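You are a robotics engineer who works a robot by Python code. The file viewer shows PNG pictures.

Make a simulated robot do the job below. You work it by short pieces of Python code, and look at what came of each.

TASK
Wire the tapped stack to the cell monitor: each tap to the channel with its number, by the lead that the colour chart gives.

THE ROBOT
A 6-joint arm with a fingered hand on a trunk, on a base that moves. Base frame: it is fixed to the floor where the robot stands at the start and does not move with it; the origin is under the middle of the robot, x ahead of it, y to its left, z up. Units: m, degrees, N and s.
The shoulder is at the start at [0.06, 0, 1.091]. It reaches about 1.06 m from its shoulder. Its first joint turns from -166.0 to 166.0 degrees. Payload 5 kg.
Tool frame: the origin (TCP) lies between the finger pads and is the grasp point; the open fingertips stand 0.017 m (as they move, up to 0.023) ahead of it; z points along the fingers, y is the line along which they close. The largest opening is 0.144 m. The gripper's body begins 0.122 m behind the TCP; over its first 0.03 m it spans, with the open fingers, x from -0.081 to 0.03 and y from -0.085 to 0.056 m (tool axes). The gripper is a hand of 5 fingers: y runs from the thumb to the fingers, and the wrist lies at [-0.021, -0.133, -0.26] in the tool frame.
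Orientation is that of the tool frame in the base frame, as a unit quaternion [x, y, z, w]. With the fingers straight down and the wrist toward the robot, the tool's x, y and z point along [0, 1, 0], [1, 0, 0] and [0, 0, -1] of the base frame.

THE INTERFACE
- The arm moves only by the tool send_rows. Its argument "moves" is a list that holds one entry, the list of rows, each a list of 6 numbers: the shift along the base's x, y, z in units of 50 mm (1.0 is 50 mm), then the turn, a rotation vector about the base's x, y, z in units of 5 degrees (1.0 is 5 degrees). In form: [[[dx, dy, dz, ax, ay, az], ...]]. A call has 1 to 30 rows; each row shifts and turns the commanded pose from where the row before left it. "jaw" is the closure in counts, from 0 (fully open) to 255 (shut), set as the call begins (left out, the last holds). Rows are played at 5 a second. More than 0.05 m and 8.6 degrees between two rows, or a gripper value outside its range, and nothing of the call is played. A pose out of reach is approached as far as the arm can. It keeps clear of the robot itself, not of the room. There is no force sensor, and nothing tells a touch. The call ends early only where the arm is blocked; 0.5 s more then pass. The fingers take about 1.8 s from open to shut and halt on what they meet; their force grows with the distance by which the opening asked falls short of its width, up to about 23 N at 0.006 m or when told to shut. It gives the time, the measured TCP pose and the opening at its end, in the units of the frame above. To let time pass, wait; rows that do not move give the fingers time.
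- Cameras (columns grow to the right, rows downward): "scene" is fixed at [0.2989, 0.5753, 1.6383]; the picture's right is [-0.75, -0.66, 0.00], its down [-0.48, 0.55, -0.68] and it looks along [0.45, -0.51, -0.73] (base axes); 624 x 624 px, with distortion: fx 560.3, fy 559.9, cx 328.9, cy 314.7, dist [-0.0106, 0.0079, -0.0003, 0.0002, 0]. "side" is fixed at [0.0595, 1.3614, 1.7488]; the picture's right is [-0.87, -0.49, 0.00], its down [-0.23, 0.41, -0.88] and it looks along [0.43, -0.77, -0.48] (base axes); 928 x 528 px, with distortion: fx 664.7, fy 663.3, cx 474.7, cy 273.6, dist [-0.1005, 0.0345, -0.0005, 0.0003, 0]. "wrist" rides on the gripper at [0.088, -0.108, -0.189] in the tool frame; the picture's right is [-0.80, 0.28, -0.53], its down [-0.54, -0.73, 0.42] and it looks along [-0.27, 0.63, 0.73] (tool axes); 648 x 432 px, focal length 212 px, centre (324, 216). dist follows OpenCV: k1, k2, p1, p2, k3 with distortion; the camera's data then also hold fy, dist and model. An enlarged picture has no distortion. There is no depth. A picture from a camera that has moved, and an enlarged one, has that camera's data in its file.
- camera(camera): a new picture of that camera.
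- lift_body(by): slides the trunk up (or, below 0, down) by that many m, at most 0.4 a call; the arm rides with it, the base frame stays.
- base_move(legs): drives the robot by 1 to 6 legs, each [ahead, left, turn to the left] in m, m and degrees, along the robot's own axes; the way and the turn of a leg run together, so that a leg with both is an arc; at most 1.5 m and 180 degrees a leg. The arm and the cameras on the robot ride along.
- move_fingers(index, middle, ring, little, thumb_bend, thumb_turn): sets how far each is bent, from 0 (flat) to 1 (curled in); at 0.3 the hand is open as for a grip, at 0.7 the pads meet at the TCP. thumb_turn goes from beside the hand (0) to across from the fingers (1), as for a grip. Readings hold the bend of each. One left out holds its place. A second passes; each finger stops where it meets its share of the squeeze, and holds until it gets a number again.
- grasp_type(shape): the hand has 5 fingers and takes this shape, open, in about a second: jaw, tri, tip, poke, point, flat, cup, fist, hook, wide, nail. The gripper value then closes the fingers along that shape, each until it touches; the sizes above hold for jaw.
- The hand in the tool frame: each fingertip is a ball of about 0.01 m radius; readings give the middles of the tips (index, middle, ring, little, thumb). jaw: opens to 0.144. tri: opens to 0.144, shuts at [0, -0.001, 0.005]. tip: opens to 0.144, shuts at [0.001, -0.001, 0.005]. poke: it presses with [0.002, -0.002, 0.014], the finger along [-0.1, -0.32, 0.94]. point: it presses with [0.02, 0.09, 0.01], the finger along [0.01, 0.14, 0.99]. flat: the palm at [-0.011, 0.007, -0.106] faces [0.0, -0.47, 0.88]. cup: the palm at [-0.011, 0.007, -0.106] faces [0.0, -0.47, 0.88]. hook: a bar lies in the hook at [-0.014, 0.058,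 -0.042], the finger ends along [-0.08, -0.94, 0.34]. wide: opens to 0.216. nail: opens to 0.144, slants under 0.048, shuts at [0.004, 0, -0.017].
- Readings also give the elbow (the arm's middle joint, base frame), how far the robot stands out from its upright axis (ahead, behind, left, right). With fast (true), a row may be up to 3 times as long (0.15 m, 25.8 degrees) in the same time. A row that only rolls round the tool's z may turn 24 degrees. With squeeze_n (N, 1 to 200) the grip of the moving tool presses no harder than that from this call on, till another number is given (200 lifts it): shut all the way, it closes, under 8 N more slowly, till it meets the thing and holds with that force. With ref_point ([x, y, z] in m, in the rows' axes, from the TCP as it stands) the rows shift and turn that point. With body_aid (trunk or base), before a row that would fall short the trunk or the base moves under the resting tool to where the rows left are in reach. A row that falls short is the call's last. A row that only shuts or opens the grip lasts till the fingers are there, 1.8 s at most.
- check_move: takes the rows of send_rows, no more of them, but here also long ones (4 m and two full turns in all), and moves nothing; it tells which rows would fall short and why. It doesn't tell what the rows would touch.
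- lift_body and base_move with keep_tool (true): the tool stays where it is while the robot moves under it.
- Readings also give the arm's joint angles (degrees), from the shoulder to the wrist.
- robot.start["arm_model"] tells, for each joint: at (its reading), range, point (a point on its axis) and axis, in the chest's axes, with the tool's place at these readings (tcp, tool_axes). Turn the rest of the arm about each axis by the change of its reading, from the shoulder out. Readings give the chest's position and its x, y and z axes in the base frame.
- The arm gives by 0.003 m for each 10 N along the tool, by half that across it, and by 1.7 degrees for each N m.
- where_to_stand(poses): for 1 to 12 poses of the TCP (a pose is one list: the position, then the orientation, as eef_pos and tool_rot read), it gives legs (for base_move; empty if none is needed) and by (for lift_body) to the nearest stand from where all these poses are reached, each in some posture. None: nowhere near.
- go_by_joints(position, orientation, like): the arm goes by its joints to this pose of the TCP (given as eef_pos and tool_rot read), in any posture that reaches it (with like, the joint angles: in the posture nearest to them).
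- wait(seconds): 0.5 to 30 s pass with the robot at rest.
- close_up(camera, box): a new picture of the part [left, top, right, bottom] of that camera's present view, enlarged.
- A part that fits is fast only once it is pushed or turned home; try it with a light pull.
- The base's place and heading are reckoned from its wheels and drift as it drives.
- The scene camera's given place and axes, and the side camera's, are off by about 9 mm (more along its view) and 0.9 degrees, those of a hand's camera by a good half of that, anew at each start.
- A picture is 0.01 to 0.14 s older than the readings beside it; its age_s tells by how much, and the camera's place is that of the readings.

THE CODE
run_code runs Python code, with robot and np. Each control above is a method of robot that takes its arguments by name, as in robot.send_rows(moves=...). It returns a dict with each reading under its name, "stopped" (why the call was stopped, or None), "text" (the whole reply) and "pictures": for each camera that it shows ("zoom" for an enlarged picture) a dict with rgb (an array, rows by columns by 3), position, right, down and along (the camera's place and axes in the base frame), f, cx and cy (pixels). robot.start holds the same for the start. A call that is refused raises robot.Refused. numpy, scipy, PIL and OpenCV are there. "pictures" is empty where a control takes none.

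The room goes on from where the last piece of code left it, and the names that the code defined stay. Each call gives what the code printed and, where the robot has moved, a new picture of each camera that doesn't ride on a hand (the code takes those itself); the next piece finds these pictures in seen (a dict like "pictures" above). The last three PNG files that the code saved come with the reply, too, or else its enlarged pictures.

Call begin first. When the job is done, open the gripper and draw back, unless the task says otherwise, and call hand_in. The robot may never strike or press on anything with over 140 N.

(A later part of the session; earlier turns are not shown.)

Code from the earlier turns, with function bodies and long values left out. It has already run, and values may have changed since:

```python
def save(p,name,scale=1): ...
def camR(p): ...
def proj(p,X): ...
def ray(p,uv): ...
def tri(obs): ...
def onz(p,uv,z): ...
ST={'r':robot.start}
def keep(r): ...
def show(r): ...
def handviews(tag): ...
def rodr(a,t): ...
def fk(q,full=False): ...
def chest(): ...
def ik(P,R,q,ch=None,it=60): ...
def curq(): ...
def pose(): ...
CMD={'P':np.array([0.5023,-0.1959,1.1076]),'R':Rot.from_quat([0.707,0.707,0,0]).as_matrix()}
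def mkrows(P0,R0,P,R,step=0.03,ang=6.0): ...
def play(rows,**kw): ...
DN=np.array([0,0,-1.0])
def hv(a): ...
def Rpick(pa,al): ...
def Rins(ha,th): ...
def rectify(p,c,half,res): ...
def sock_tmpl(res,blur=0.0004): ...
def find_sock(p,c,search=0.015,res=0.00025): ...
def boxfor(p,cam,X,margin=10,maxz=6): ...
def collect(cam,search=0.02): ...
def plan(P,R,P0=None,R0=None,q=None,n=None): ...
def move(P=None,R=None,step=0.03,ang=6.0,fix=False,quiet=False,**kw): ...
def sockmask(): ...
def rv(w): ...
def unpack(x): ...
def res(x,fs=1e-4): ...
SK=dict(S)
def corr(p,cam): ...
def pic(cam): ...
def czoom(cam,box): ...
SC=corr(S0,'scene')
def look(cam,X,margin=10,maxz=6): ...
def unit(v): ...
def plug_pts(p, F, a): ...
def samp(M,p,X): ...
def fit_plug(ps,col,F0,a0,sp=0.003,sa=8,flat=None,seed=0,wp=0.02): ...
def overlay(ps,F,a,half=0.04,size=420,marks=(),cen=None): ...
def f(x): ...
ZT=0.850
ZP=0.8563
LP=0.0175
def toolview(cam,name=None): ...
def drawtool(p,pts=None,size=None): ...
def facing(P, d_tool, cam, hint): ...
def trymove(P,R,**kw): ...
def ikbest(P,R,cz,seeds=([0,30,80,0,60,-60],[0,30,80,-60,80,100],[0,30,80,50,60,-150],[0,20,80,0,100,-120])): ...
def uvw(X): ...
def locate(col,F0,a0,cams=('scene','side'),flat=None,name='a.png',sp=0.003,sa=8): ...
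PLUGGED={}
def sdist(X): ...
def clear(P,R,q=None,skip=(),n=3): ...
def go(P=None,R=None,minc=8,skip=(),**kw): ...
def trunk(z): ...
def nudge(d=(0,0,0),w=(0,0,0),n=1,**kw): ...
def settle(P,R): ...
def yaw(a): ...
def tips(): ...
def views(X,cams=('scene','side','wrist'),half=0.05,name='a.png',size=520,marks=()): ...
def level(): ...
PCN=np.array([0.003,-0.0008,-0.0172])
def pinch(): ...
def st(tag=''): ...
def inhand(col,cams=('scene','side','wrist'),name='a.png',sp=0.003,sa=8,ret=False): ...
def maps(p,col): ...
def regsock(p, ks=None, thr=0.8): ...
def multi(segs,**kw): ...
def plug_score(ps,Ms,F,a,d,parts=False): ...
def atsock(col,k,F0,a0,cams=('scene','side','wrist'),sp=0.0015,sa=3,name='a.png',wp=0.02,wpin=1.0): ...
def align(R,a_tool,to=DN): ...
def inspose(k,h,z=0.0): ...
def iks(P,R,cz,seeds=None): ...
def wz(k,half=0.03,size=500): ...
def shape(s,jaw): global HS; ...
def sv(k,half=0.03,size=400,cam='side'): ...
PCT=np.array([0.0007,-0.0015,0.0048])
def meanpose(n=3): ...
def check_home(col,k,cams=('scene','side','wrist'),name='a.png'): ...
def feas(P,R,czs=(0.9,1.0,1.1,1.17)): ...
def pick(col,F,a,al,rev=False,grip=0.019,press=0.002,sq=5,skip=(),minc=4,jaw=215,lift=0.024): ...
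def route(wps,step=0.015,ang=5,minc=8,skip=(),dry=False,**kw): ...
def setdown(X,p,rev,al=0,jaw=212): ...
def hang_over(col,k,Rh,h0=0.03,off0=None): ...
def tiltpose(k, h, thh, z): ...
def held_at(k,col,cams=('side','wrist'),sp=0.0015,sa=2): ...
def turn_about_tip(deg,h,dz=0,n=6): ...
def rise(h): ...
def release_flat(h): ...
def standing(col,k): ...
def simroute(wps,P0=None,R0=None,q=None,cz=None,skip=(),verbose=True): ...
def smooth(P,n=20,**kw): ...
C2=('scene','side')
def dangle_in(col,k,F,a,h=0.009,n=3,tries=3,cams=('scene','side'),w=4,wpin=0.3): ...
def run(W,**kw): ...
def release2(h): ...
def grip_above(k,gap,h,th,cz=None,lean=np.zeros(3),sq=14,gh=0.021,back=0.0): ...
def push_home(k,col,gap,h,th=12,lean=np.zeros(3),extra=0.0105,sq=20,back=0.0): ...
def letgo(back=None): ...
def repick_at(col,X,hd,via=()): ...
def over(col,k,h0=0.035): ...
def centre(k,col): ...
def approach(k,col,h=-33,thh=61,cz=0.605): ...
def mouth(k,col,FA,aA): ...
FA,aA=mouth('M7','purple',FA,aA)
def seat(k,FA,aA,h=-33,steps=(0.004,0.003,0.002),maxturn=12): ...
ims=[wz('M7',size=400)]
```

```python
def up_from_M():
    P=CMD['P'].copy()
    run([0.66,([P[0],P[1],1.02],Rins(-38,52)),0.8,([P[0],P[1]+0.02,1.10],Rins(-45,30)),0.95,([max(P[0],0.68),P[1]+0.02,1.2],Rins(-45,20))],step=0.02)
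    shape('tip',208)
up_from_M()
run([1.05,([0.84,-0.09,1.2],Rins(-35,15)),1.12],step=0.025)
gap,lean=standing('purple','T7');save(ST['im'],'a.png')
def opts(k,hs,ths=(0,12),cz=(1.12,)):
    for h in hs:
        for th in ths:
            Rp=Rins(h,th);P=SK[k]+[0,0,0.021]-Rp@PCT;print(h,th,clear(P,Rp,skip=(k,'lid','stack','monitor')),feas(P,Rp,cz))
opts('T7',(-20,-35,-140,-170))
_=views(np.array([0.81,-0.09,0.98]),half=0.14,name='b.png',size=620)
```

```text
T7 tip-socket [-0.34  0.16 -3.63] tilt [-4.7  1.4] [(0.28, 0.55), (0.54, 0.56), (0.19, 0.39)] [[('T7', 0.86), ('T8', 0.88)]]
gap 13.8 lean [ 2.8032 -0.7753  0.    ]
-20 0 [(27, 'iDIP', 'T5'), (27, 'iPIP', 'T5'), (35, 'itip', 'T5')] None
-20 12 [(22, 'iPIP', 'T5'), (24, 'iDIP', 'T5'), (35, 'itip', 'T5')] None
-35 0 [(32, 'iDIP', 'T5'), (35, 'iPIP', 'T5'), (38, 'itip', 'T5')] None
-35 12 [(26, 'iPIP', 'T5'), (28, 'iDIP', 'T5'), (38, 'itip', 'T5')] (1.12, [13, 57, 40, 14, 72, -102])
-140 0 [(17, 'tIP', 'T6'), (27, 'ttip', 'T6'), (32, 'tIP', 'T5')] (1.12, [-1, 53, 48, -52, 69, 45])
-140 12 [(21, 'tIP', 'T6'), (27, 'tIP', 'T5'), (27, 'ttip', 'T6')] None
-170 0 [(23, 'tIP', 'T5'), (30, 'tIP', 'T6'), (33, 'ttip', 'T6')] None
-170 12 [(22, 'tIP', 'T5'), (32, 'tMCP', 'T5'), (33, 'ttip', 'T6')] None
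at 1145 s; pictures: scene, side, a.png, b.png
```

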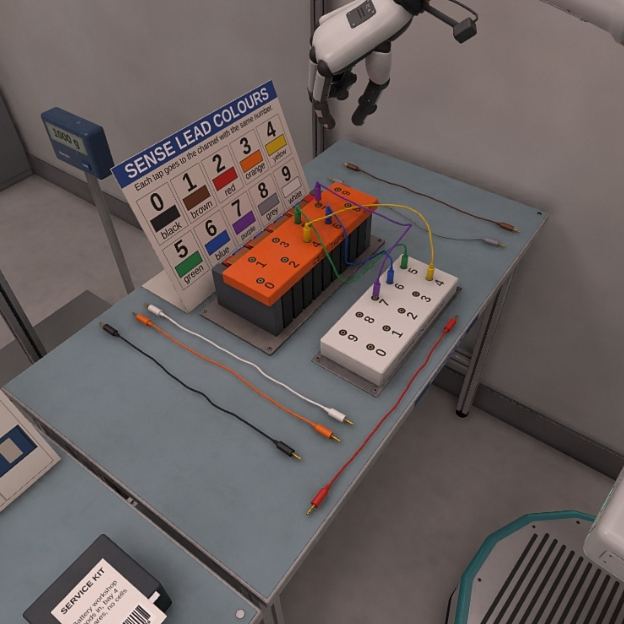

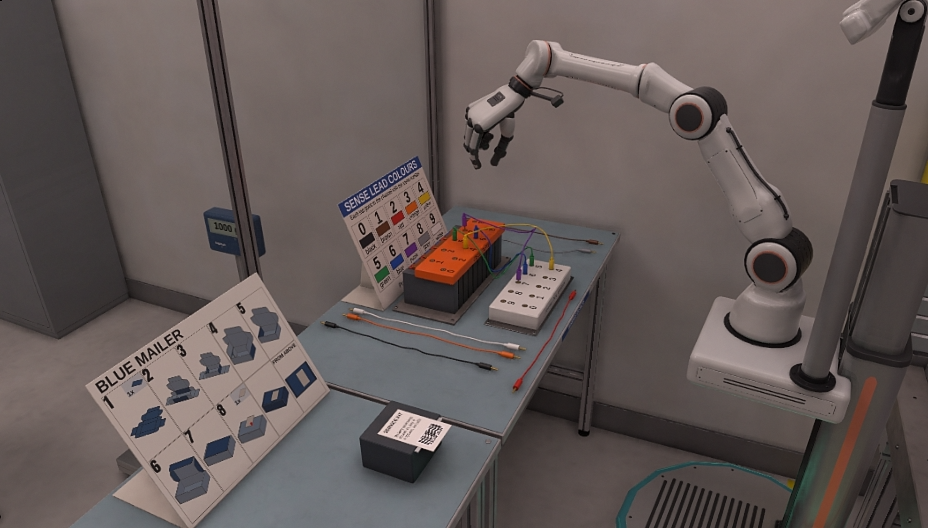

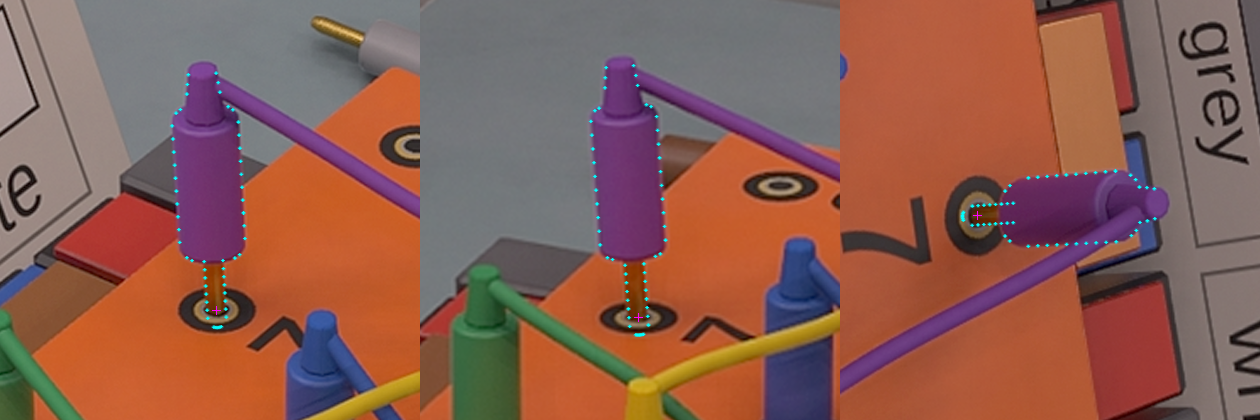

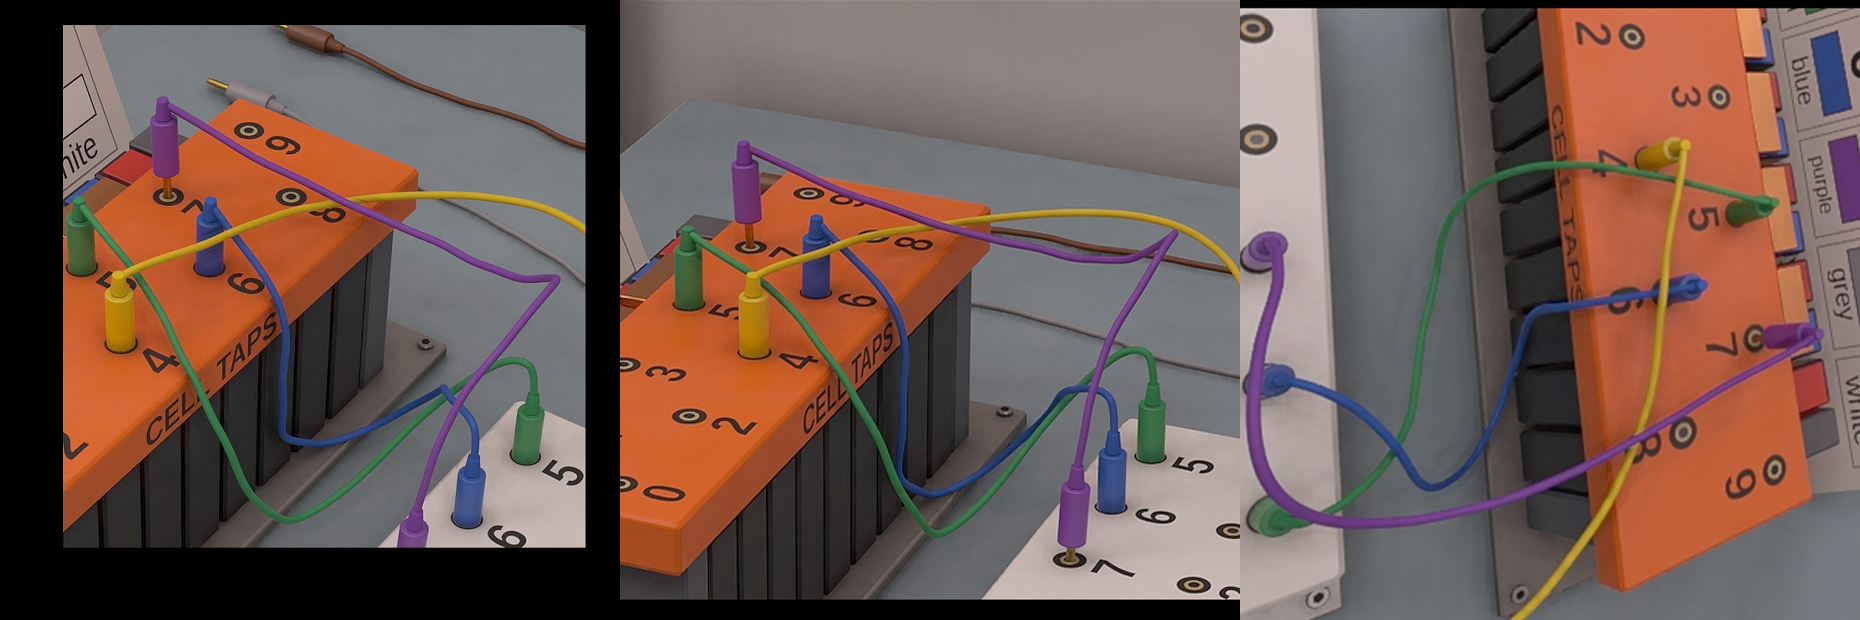

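```python
push_home('T7','purple',gap,-33,17,lean*1.3)
```

```text
open pinch [ 0.9214 -0.115   1.0114] h 160.3 162.5 w 0.0243 [0.0008, 0.0235, 0.0063] [-0.0001, -0.025, 0.004] cmd-meas [ 0.7 -0.6 -0.1] [-0.2  0.3  0.1]
closed pinch [ 0.9206 -0.1183  1.0115] h 160.2 162.8 w 0.0018 [0.0022, 0.0105, 0.0067] [0.0, -0.0159, 0.0045] cmd-meas [-0.1  1.4 -0.9] [-0.   0.3  0.1]
Traceback (most recent call last):
  File "code141", line 1, in <module>
    push_home('T7','purple',gap,-33,17,lean*1.3)
    ~~~~~~~~~^^^^^^^^^^^^^^^^^^^^^^^^^^^^^^^^^^^
  File "code117", line 14, in push_home
    if not 0.008<w<0.0135: save(v,'a.png');raise RuntimeError('odd grip %.4f'%w)
                                           ^^^^^^^^^^^^^^^^^^^^^^^^^^^^^^^^^^^^^
RuntimeError: odd grip 0.0018
at 1152 s; pictures: scene, side, a.png
```

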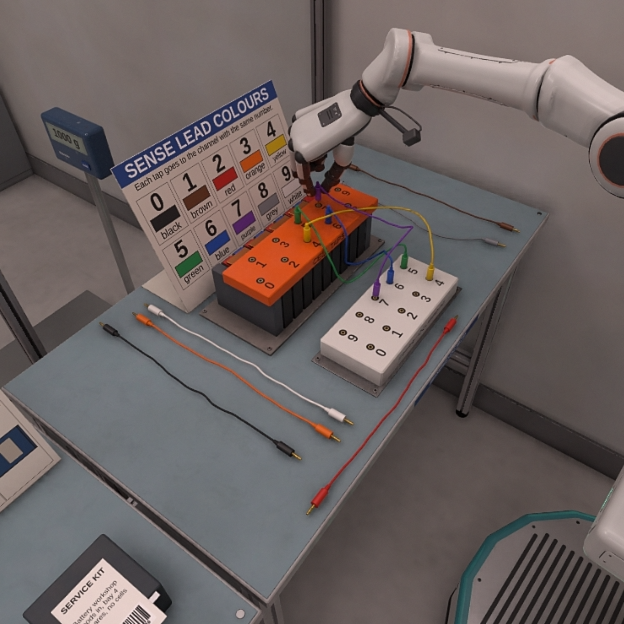

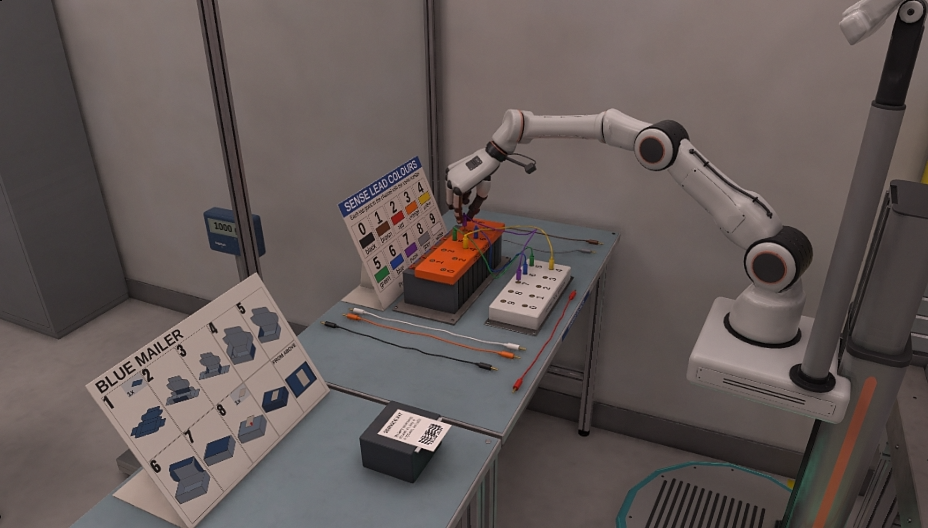

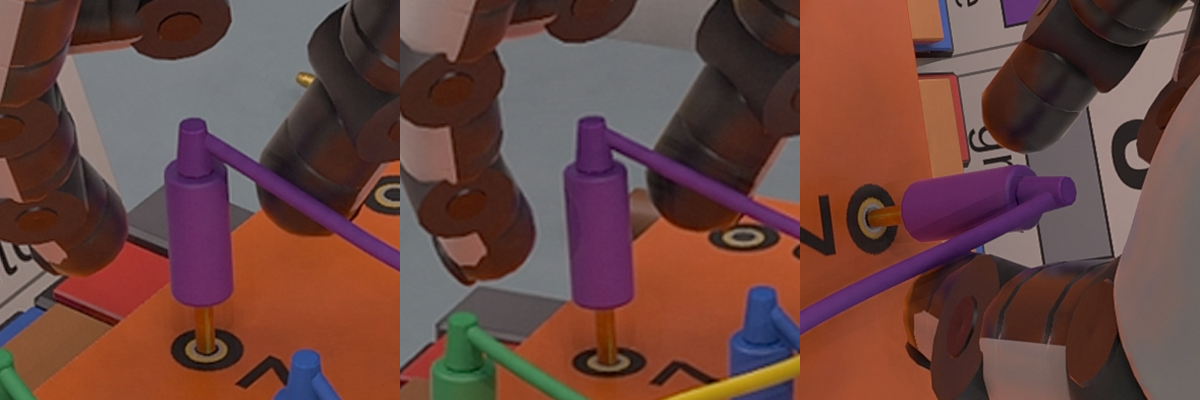

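```python
_=views(SK['T7']+[0,0,0.03],half=0.04,size=560)
print(ST['r']['fingertips'],ST['r']['gripper_width'])
F,a=atsock('purple','T7',SK['T7']+[0,0,LP-0.0035],DN,sp=0.002,sa=5,wpin=0.3,name='b.png')
print('plug axis at grip',F-0.021*a,'pinch',pinch(),tips())
```

```text
[[0.0022, 0.0105, 0.0067], [-0.0118, -0.0055, -0.0772], [-0.0354, -0.0104, -0.0887], [-0.051, -0.0107, -0.0971], [0.0, -0.0159, 0.0045]] 0.0018
T7 tip-socket [-0.19  0.23 -3.55] tilt [-4.4  2.3] [(0.17, 0.32), (0.3, 0.23), (0.02, 0.37)] [[('T7', 0.85)]]
plug axis at grip [ 0.9211 -0.117   1.0123] pinch [ 0.9206 -0.1183  1.0115] (array([ 0.9272, -0.1068,  1.0102]), array([ 0.914 , -0.1297,  1.0128]))
at 1152 s; pictures: a.png, b.png
```

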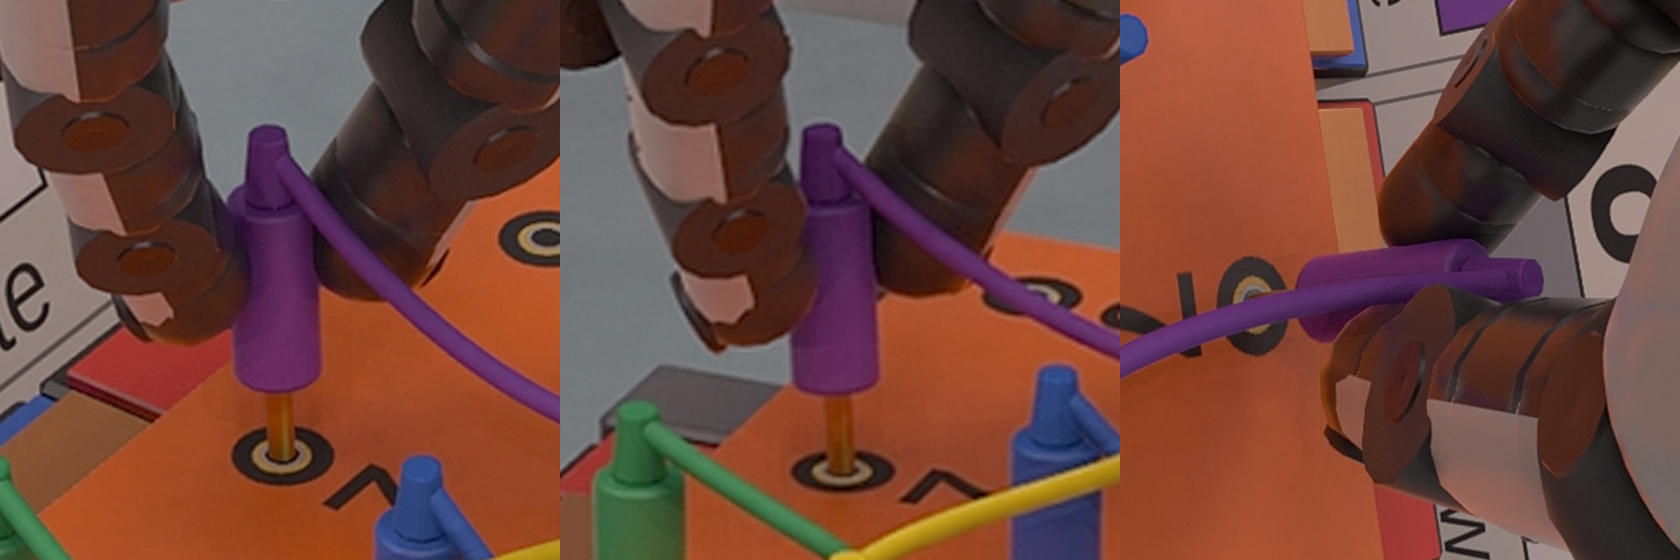

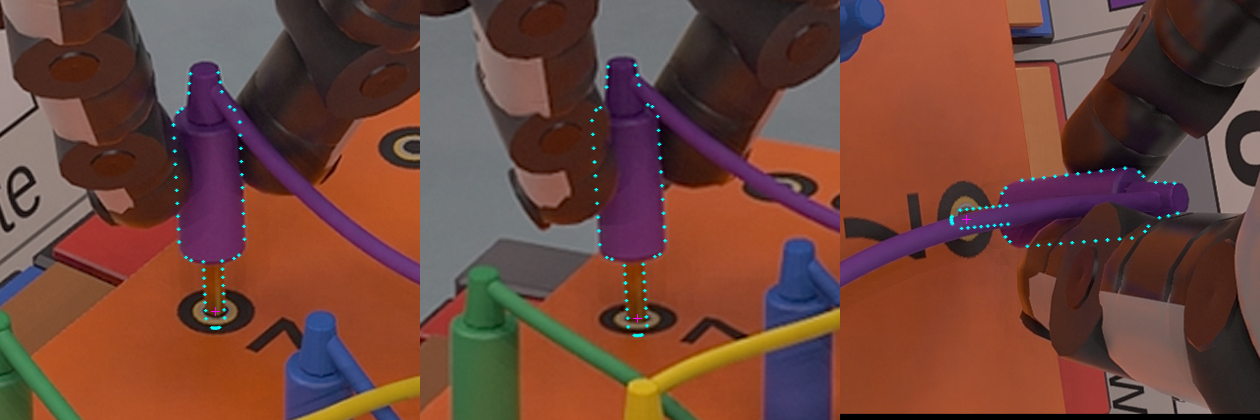

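```python
def press_home(k,gap,lean,v=None,extra=0.0105,sq=20):
    z0=pinch()[2];ims=[sv(k)];c0=CMD['P'][2]
    if gap>0.007: nudge(np.r_[-lean[:2],-(gap-0.006)],n=5);st()
    nudge(n=1,jaw=255,squeeze_n=sq);ims.append(sv(k))
    rest=gap+extra-(c0-CMD['P'][2]);nudge([0,0,-(rest-0.004)],n=7);st();ims.append(sv(k));nudge([0,0,-0.004],n=3);st();ims.append(sv(k))
    print('pinch went down %.1f of %.1f'%((z0-pinch()[2])*1e3,gap*1e3))
    save(np.hstack(ims) if v is None else np.vstack([np.hstack([v,sv(k,cam='scene')]),np.hstack(ims)]),'a.png')
def push_home(k,col,gap,h,th=12,lean=np.zeros(3),extra=0.0105,sq=20,back=0.0):
    v=grip_above(k,gap,h,th,lean=lean,sq=14,back=back);a,b=tips();w=np.linalg.norm(a-b)
    if not 0.0245<w<0.032: save(v,'a.png');raise RuntimeError('odd grip %.4f'%w)
    press_home(k,gap,lean,v,extra,sq)
press_home('T7',gap,lean*[1,1,0])
```

```text
pinch [ 0.9175 -0.1158  1.0051] h 153.9 156.3 w 0.0017 [0.0022, 0.0105, 0.0067] [0.0, -0.0159, 0.0045] cmd-meas [ 1.7 -0.6 -2.3] [-0.3  0.5  0. ]
 pinch [ 0.9184 -0.1159  0.9952] h 143.5 147.0 w 0.0014 [0.0018, 0.0117, 0.0068] [-0.0011, -0.016, 0.0038] cmd-meas [ 1.6 -0.5 -4.4] [-0.1  0.7  0.1]
 pinch [ 0.9187 -0.1157  0.9949] h 143.2 146.7 w 0.0014 [0.0018, 0.0117, 0.0068] [-0.0011, -0.016, 0.0038] cmd-meas [ 1.3 -0.7 -8.1] [-0.   0.8  0.1]
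pinch went down 16.6 of 13.8
at 1157 s; pictures: scene, side, a.png
```

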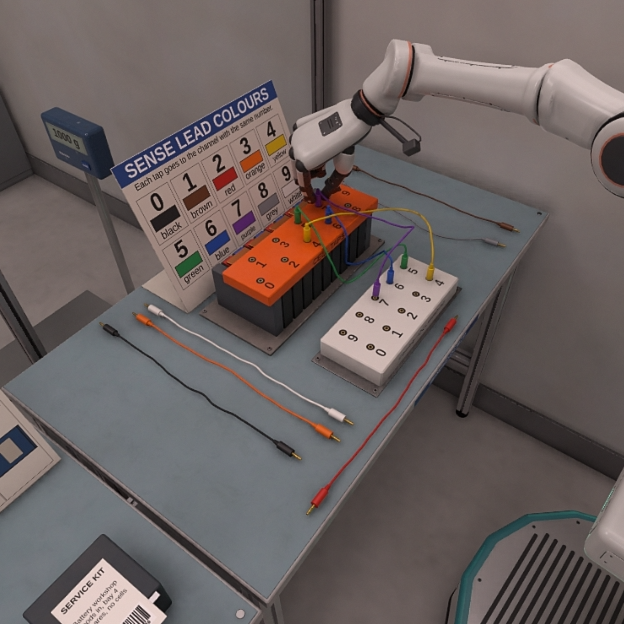

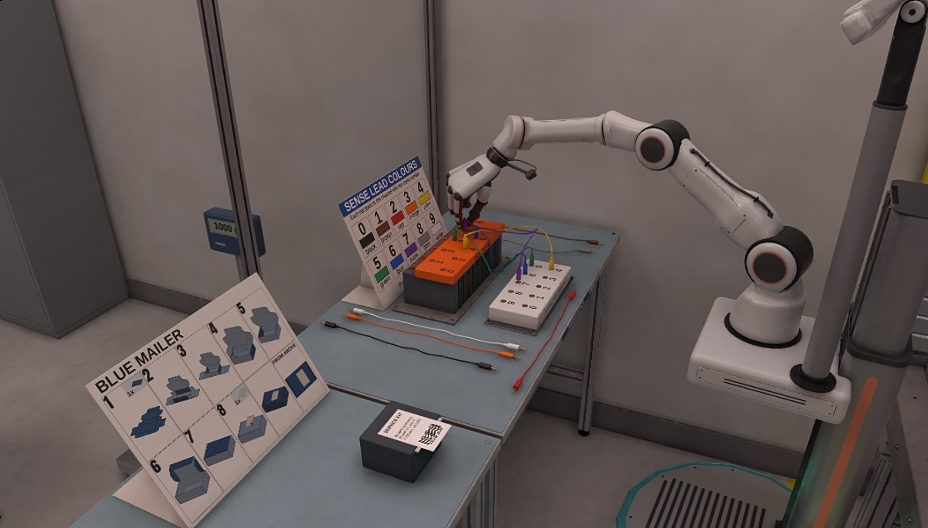

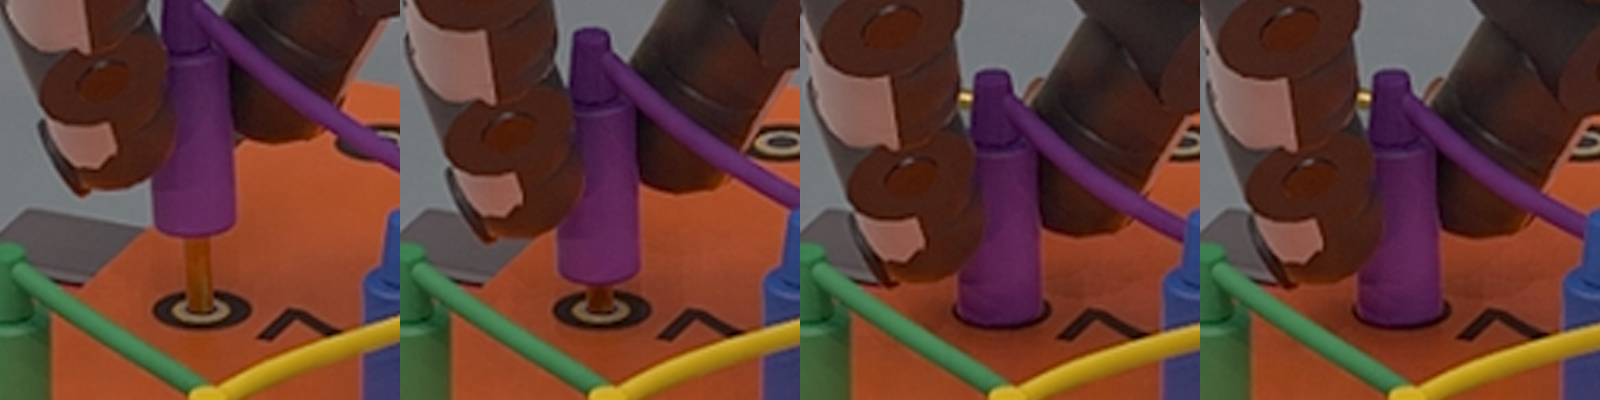

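```python
letgo()
route([([0.82,-0.07,1.18],Rins(-60,15))],step=0.025)
check_home('purple','T7');PLUGGED['T7']='purple'
run([([0.72,-0.02,1.17],Rpick(50,10)),1.0,([0.70,-0.02,1.15],Rpick(0,12))],step=0.025,ang=7)
def gapM(col,k):
    FA,aA=atsock(col,k,SK[k]+[0,0,0.0095],DN,sp=0.002,sa=3,wpin=0,name='b.png');gap=(FA-SK[k])[2];print('gap',gap);return gap,(FA-0.021*aA-SK[k])*[1,1,0]*0.5
gap,lean=gapM('purple','M7')
opts('M7',(-210,-195,-180,-160),(-12,),(1.0,))
```

```text
T7 tip-socket [ -0.65  -0.86 -17.41] tilt [-1.  -0.5] [(0.03, 0.46), (-0.02, 0.41), (0.05, 0.41)] [[('T9', 0.99)]]
T7 GAP 0.1 mm
M7 tip-socket [ 0.04  0.1  -7.72] tilt [2.4 0.2] [(0.21, 0.94), (0.28, 0.91), (-0.02, 0.54)] [[('M2', 0.98), ('M8', 0.88)]]
gap 0.009761482593414472
-210 -12 [(22, 'iDIP', 'M6'), (23, 'itip', 'M6'), (31, 'iPIP', 'M6')] (1.0, [-13, 35, 74, -70, 112, 107])
-195 -12 [(16, 'iDIP', 'M6'), (20, 'itip', 'M6'), (23, 'iPIP', 'M6')] (1.0, [-14, 28, 84, -67, 97, 105])
-180 -12 [(11, 'iDIP', 'M6'), (18, 'iPIP', 'M6'), (19, 'itip', 'M6')] (1.0, [-13, 22, 93, -65, 82, 101])
-160 -12 [(12, 'iDIP', 'M6'), (15, 'mPIP', 'M6'), (17, 'iPIP', 'M6')] (1.0, [-10, 15, 103, -62, 62, 93])
at 1172 s; pictures: scene, side, a.png, b.png
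```

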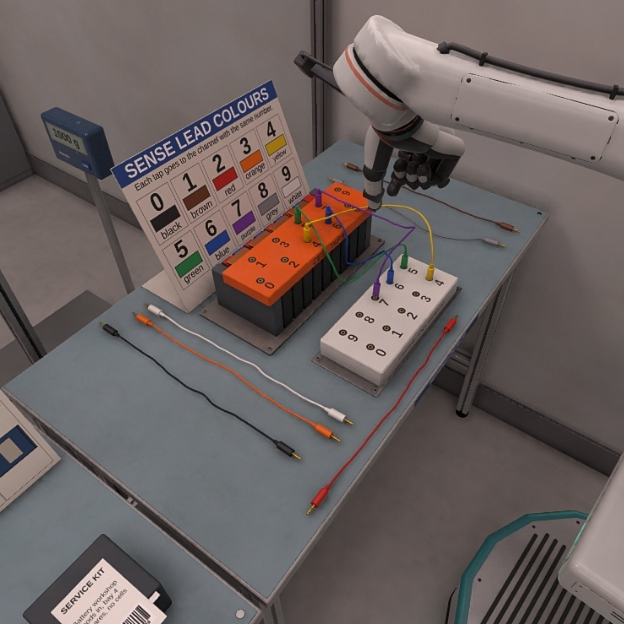

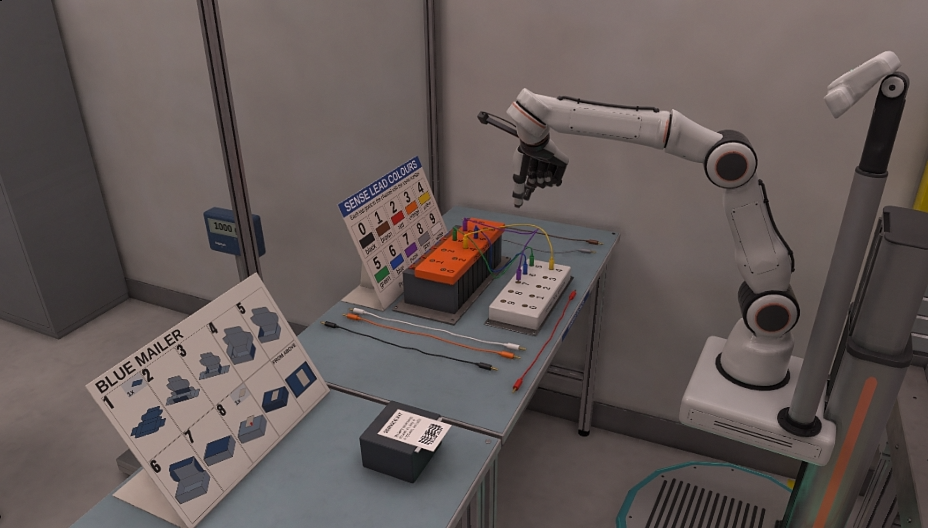

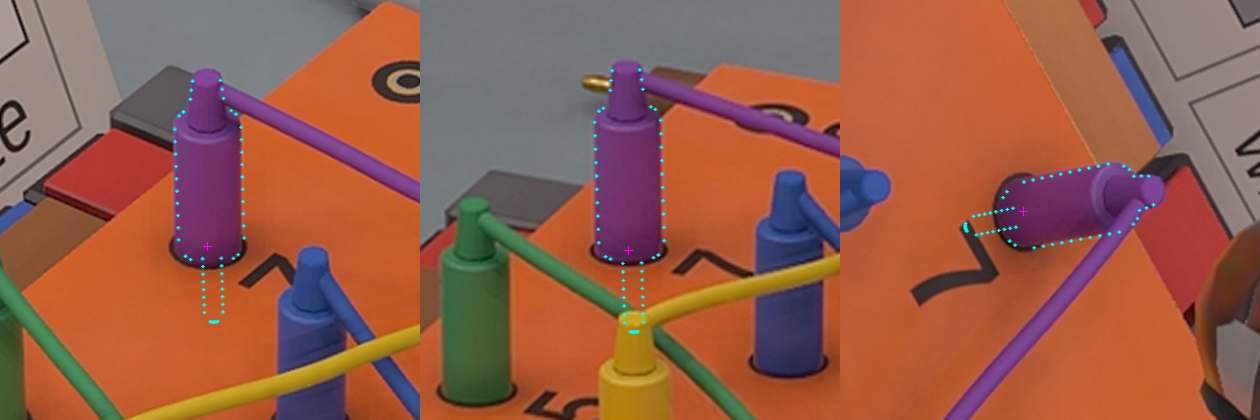

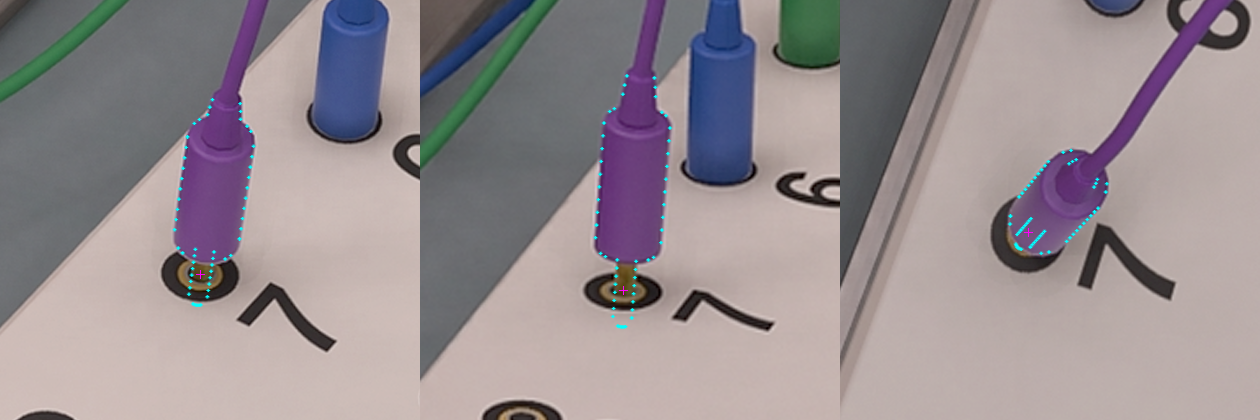

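```python
push_home('M7','purple',gap,-215,-12,lean,back=0.04)
```

```text
open pinch [ 0.715  -0.0496  0.9252] h 74.5 75.9 w 0.027 [-0.0003, 0.0227, 0.0059] [-0.0002, -0.0235, 0.0044] cmd-meas [-1.   2.4  1.1] [ 0.2  0.1 -0.3]
closed pinch [ 0.7169 -0.0493  0.9263] h 75.5 77.1 w 0.01 [0.0016, 0.0125, 0.0053] [0.0009, -0.0157, 0.0034] cmd-meas [-1.1  2.4  1.1] [ 0.2 -0.  -0.3]
 pinch [ 0.7158 -0.0481  0.9238] h 73.0 74.6 w 0.0101 [0.0016, 0.0125, 0.0053] [0.0009, -0.0157, 0.0034] cmd-meas [ 0.8  1.2 -0.2] [ 0.2  0.1 -0.3]
 pinch [ 0.7167 -0.0488  0.9162] h 66.1 66.4 w 0.0101 [0.003, 0.0137, 0.0048] [0.0013, -0.0147, 0.0041] cmd-meas [-0.   0.5 -5. ] [ 0.2  0.3 -0.4]
 pinch [ 0.7179 -0.0488  0.916 ] h 65.1 66.9 w 0.0104 [0.003, 0.0137, 0.0048] [0.0016, -0.0156, 0.0026] cmd-meas [-1.   0.9 -8. ] [ 0.2  0.3 -0.4]
pinch went down 10.3 of 9.8
at 1185 s; pictures: scene, side, a.png
```

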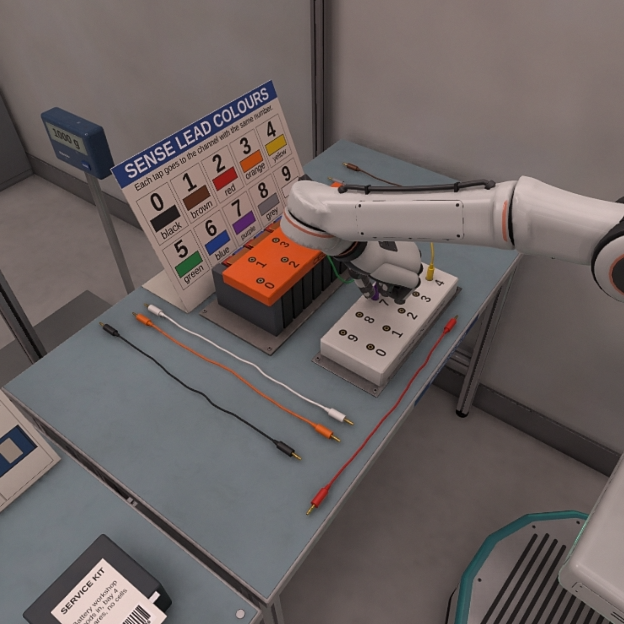

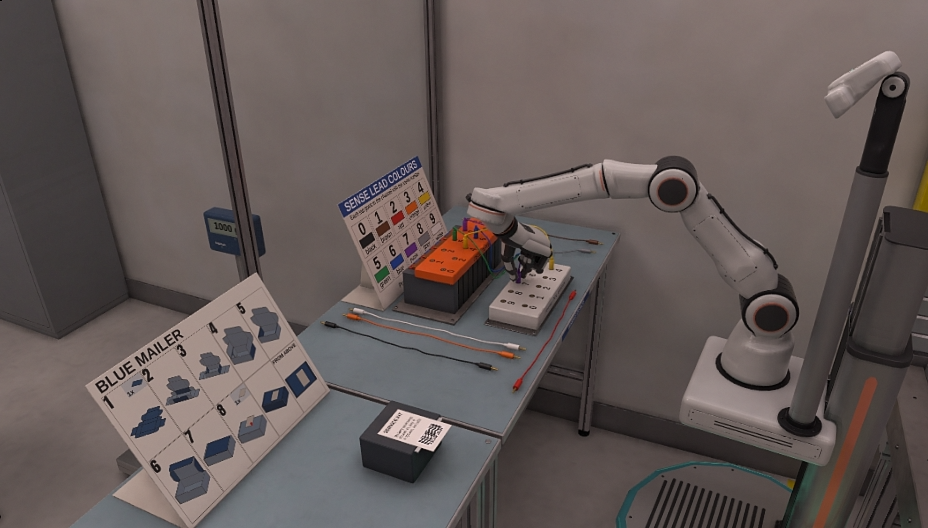

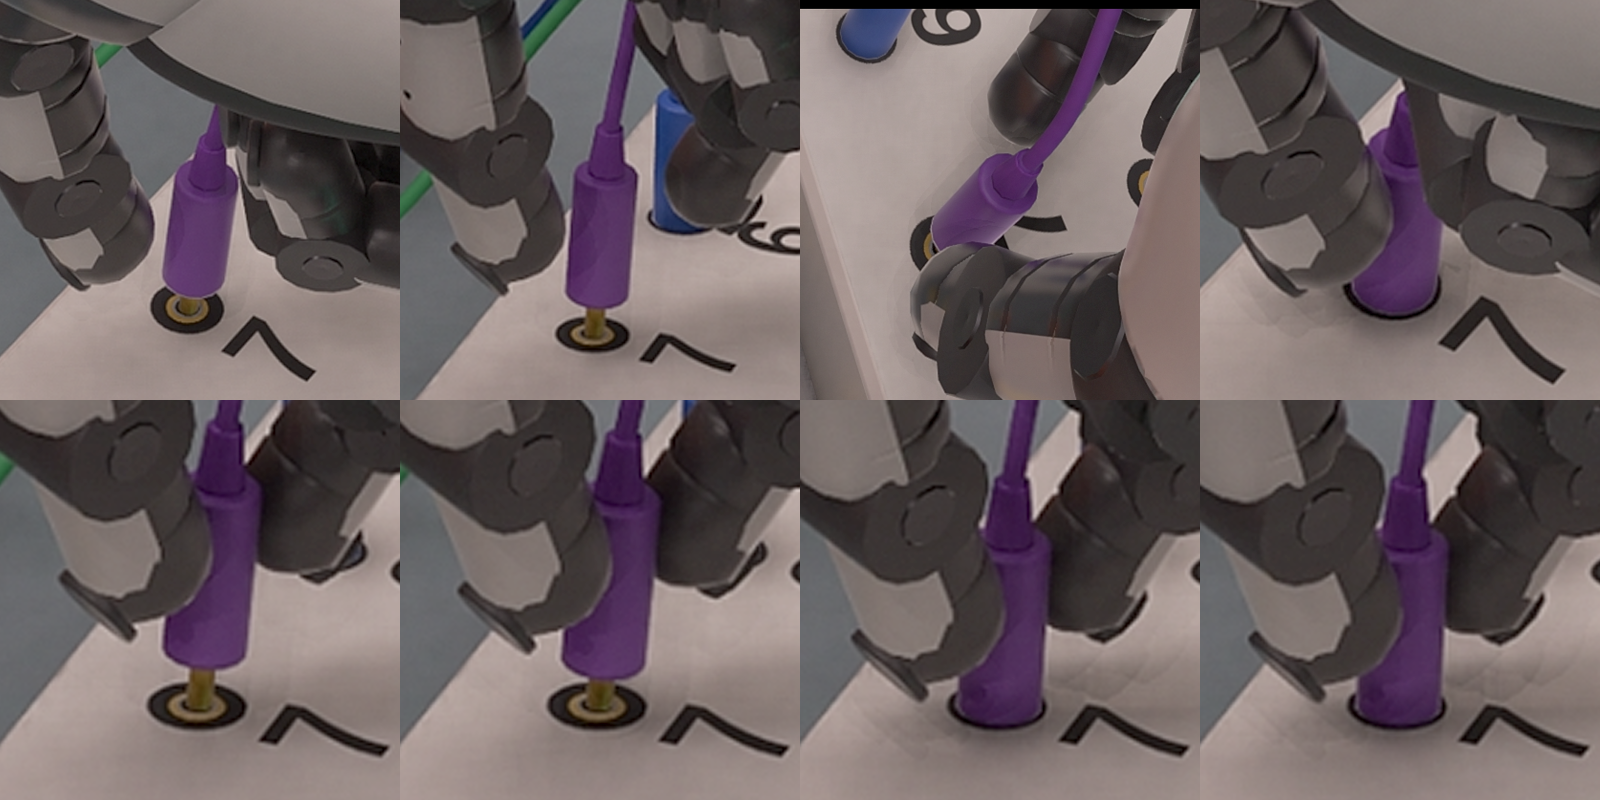

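```python
letgo(0.04*hv(145))
route([([0.66,-0.04,1.16],Rpick(0,10))],step=0.025)
check_home('purple','M7');PLUGGED['M7']='purple'
route([([0.70,-0.27,1.18],Rpick(40,10))],step=0.03)
_=views(np.array([0.81,-0.13,0.98]),half=0.14,name='b.png',size=620)
Fg,ag=locate('grey',np.array([0.635,-0.375,ZP]),hv(190),cams=('scene','side','wrist'),sp=0.012,sa=12,name='c.png')
```

```text
M7 tip-socket [  0.05   0.05 -17.62] tilt [0.2 0.9] [(0.01, 0.93), (0.01, 0.9), (0.03, 0.56)] [[('M2', 0.98), ('M3', 0.98), ('M8', 0.88)]]
M7 GAP -0.1 mm
grey F [ 0.6384 -0.397   0.8551] yaw -168.8 elev -0.5 [(0.93, 0.22), (0.74, 0.1), (0.89, 0.29)]
at 1197 s; pictures: scene, side, a.png, b.png, c.png
```

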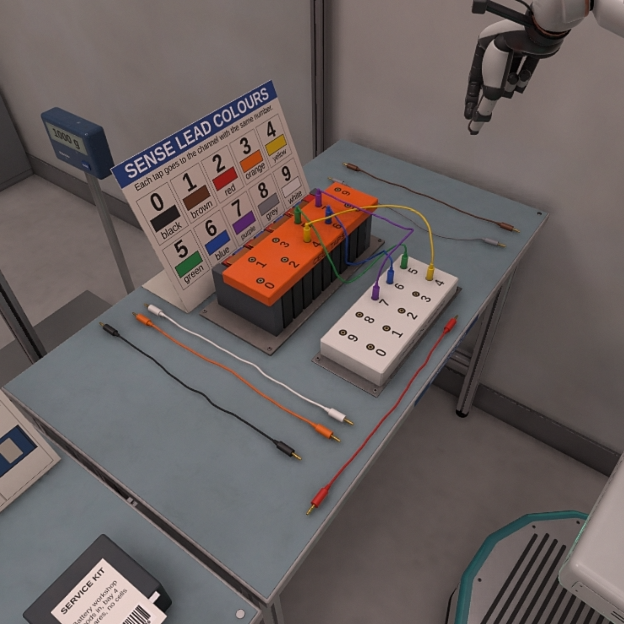

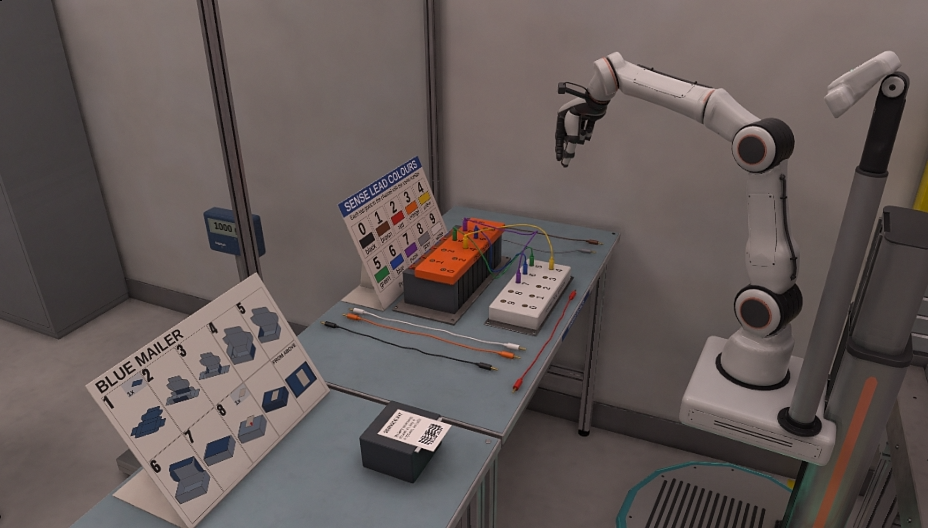

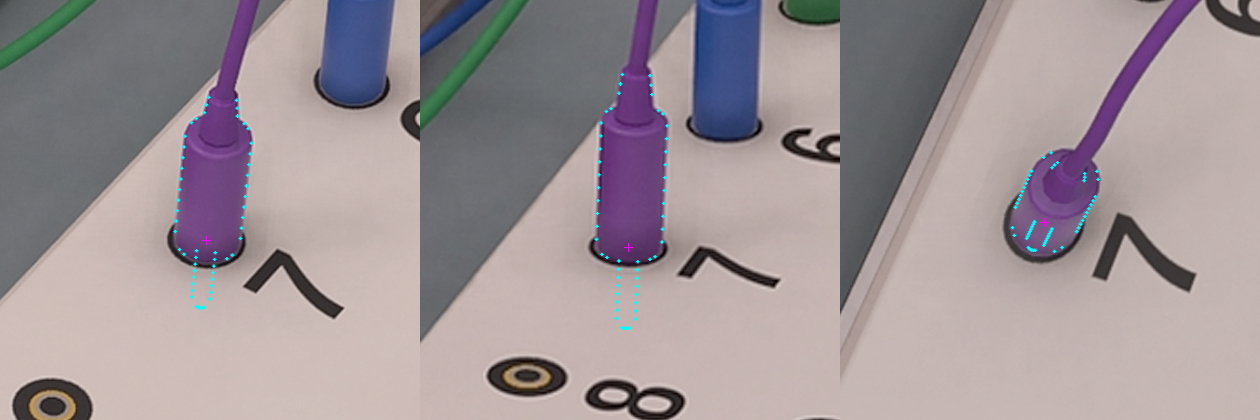

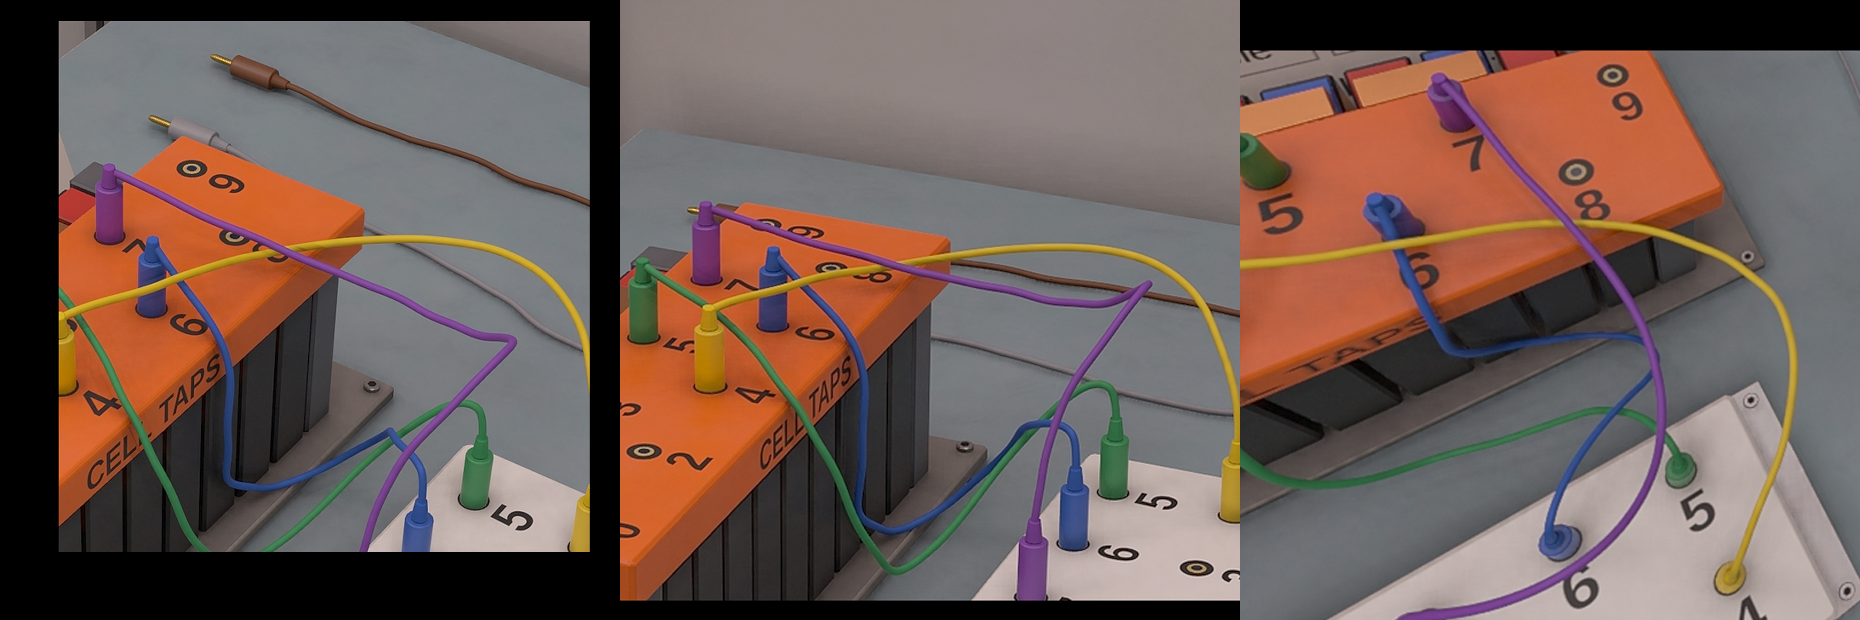

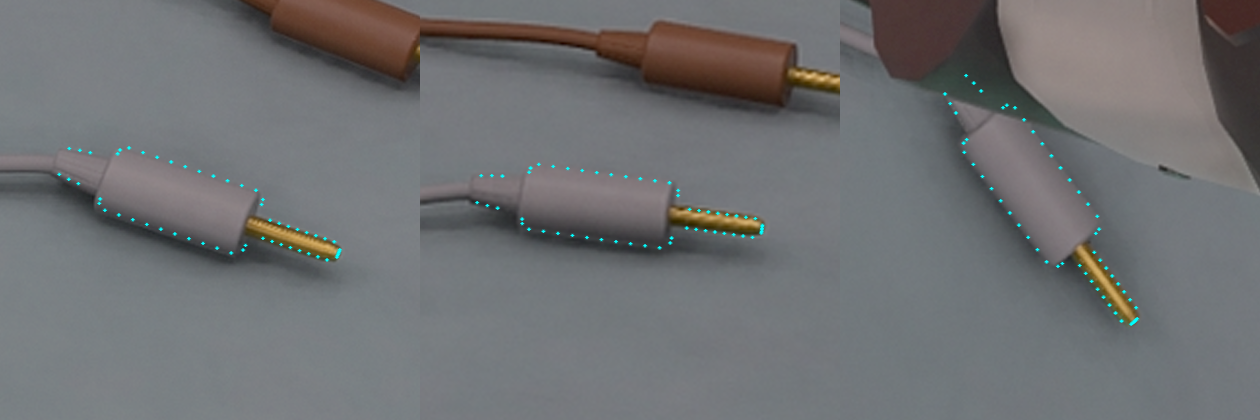

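```python
p=look('scene',[[1.06,-0.32,0.86],[0.95,-0.32,0.86]],15);save(p,'b.png')
tipg=onz(SC,(326,179),ZP);print(tipg)
Fg2,ag2=locate('grey',tipg-LP*hv(0),hv(0),cams=('scene','wrist'),flat=ZP,sp=0.008,sa=12)
for al in (0,15,31):
  for dp in (0,15):
    R_=Rpick(yaw(ag2)+dp,al);G=Fg2-0.019*ag2;G[2]=ZT+0.012;P=G-R_@PCN
    print(al,dp,clear(P,R_,skip=('table',),n=2),feas(P,R_,(0.8,0.9,1.0)))
v=views(np.array([0.63,-0.46,0.86]),half=0.05,name=None,size=400);v2=views(np.array([1.07,-0.425,0.86]),half=0.05,name=None,size=400);save(np.vstack([v,v2]),'c.png')
```

```text
[ 1.0907 -0.3385  0.8563]
grey F [ 1.0764 -0.3503  0.8553] yaw 6.1 elev -0.5 [(0.77, 0.21), (0.61, 0.16)]
0 0 [(10, 'cam', 'chart'), (42, 'wrist', 'chart')] None
0 15 [(-21, 'cam', 'chart'), (60, 'thenar', 'chart')] None
15 0 [(6, 'cam', 'chart'), (61, 'tMCP', 'chart')] None
15 15 [(30, 'cam', 'chart'), (68, 'tMCP', 'chart')] None
31 0 [(30, 'wrist', 'lid'), (49, 'wrist', 'stack')] None
31 15 [(53, 'wrist', 'lid'), (72, 'wrist', 'stack')] None
at 1197 s; pictures: b.png, a.png, c.png
```

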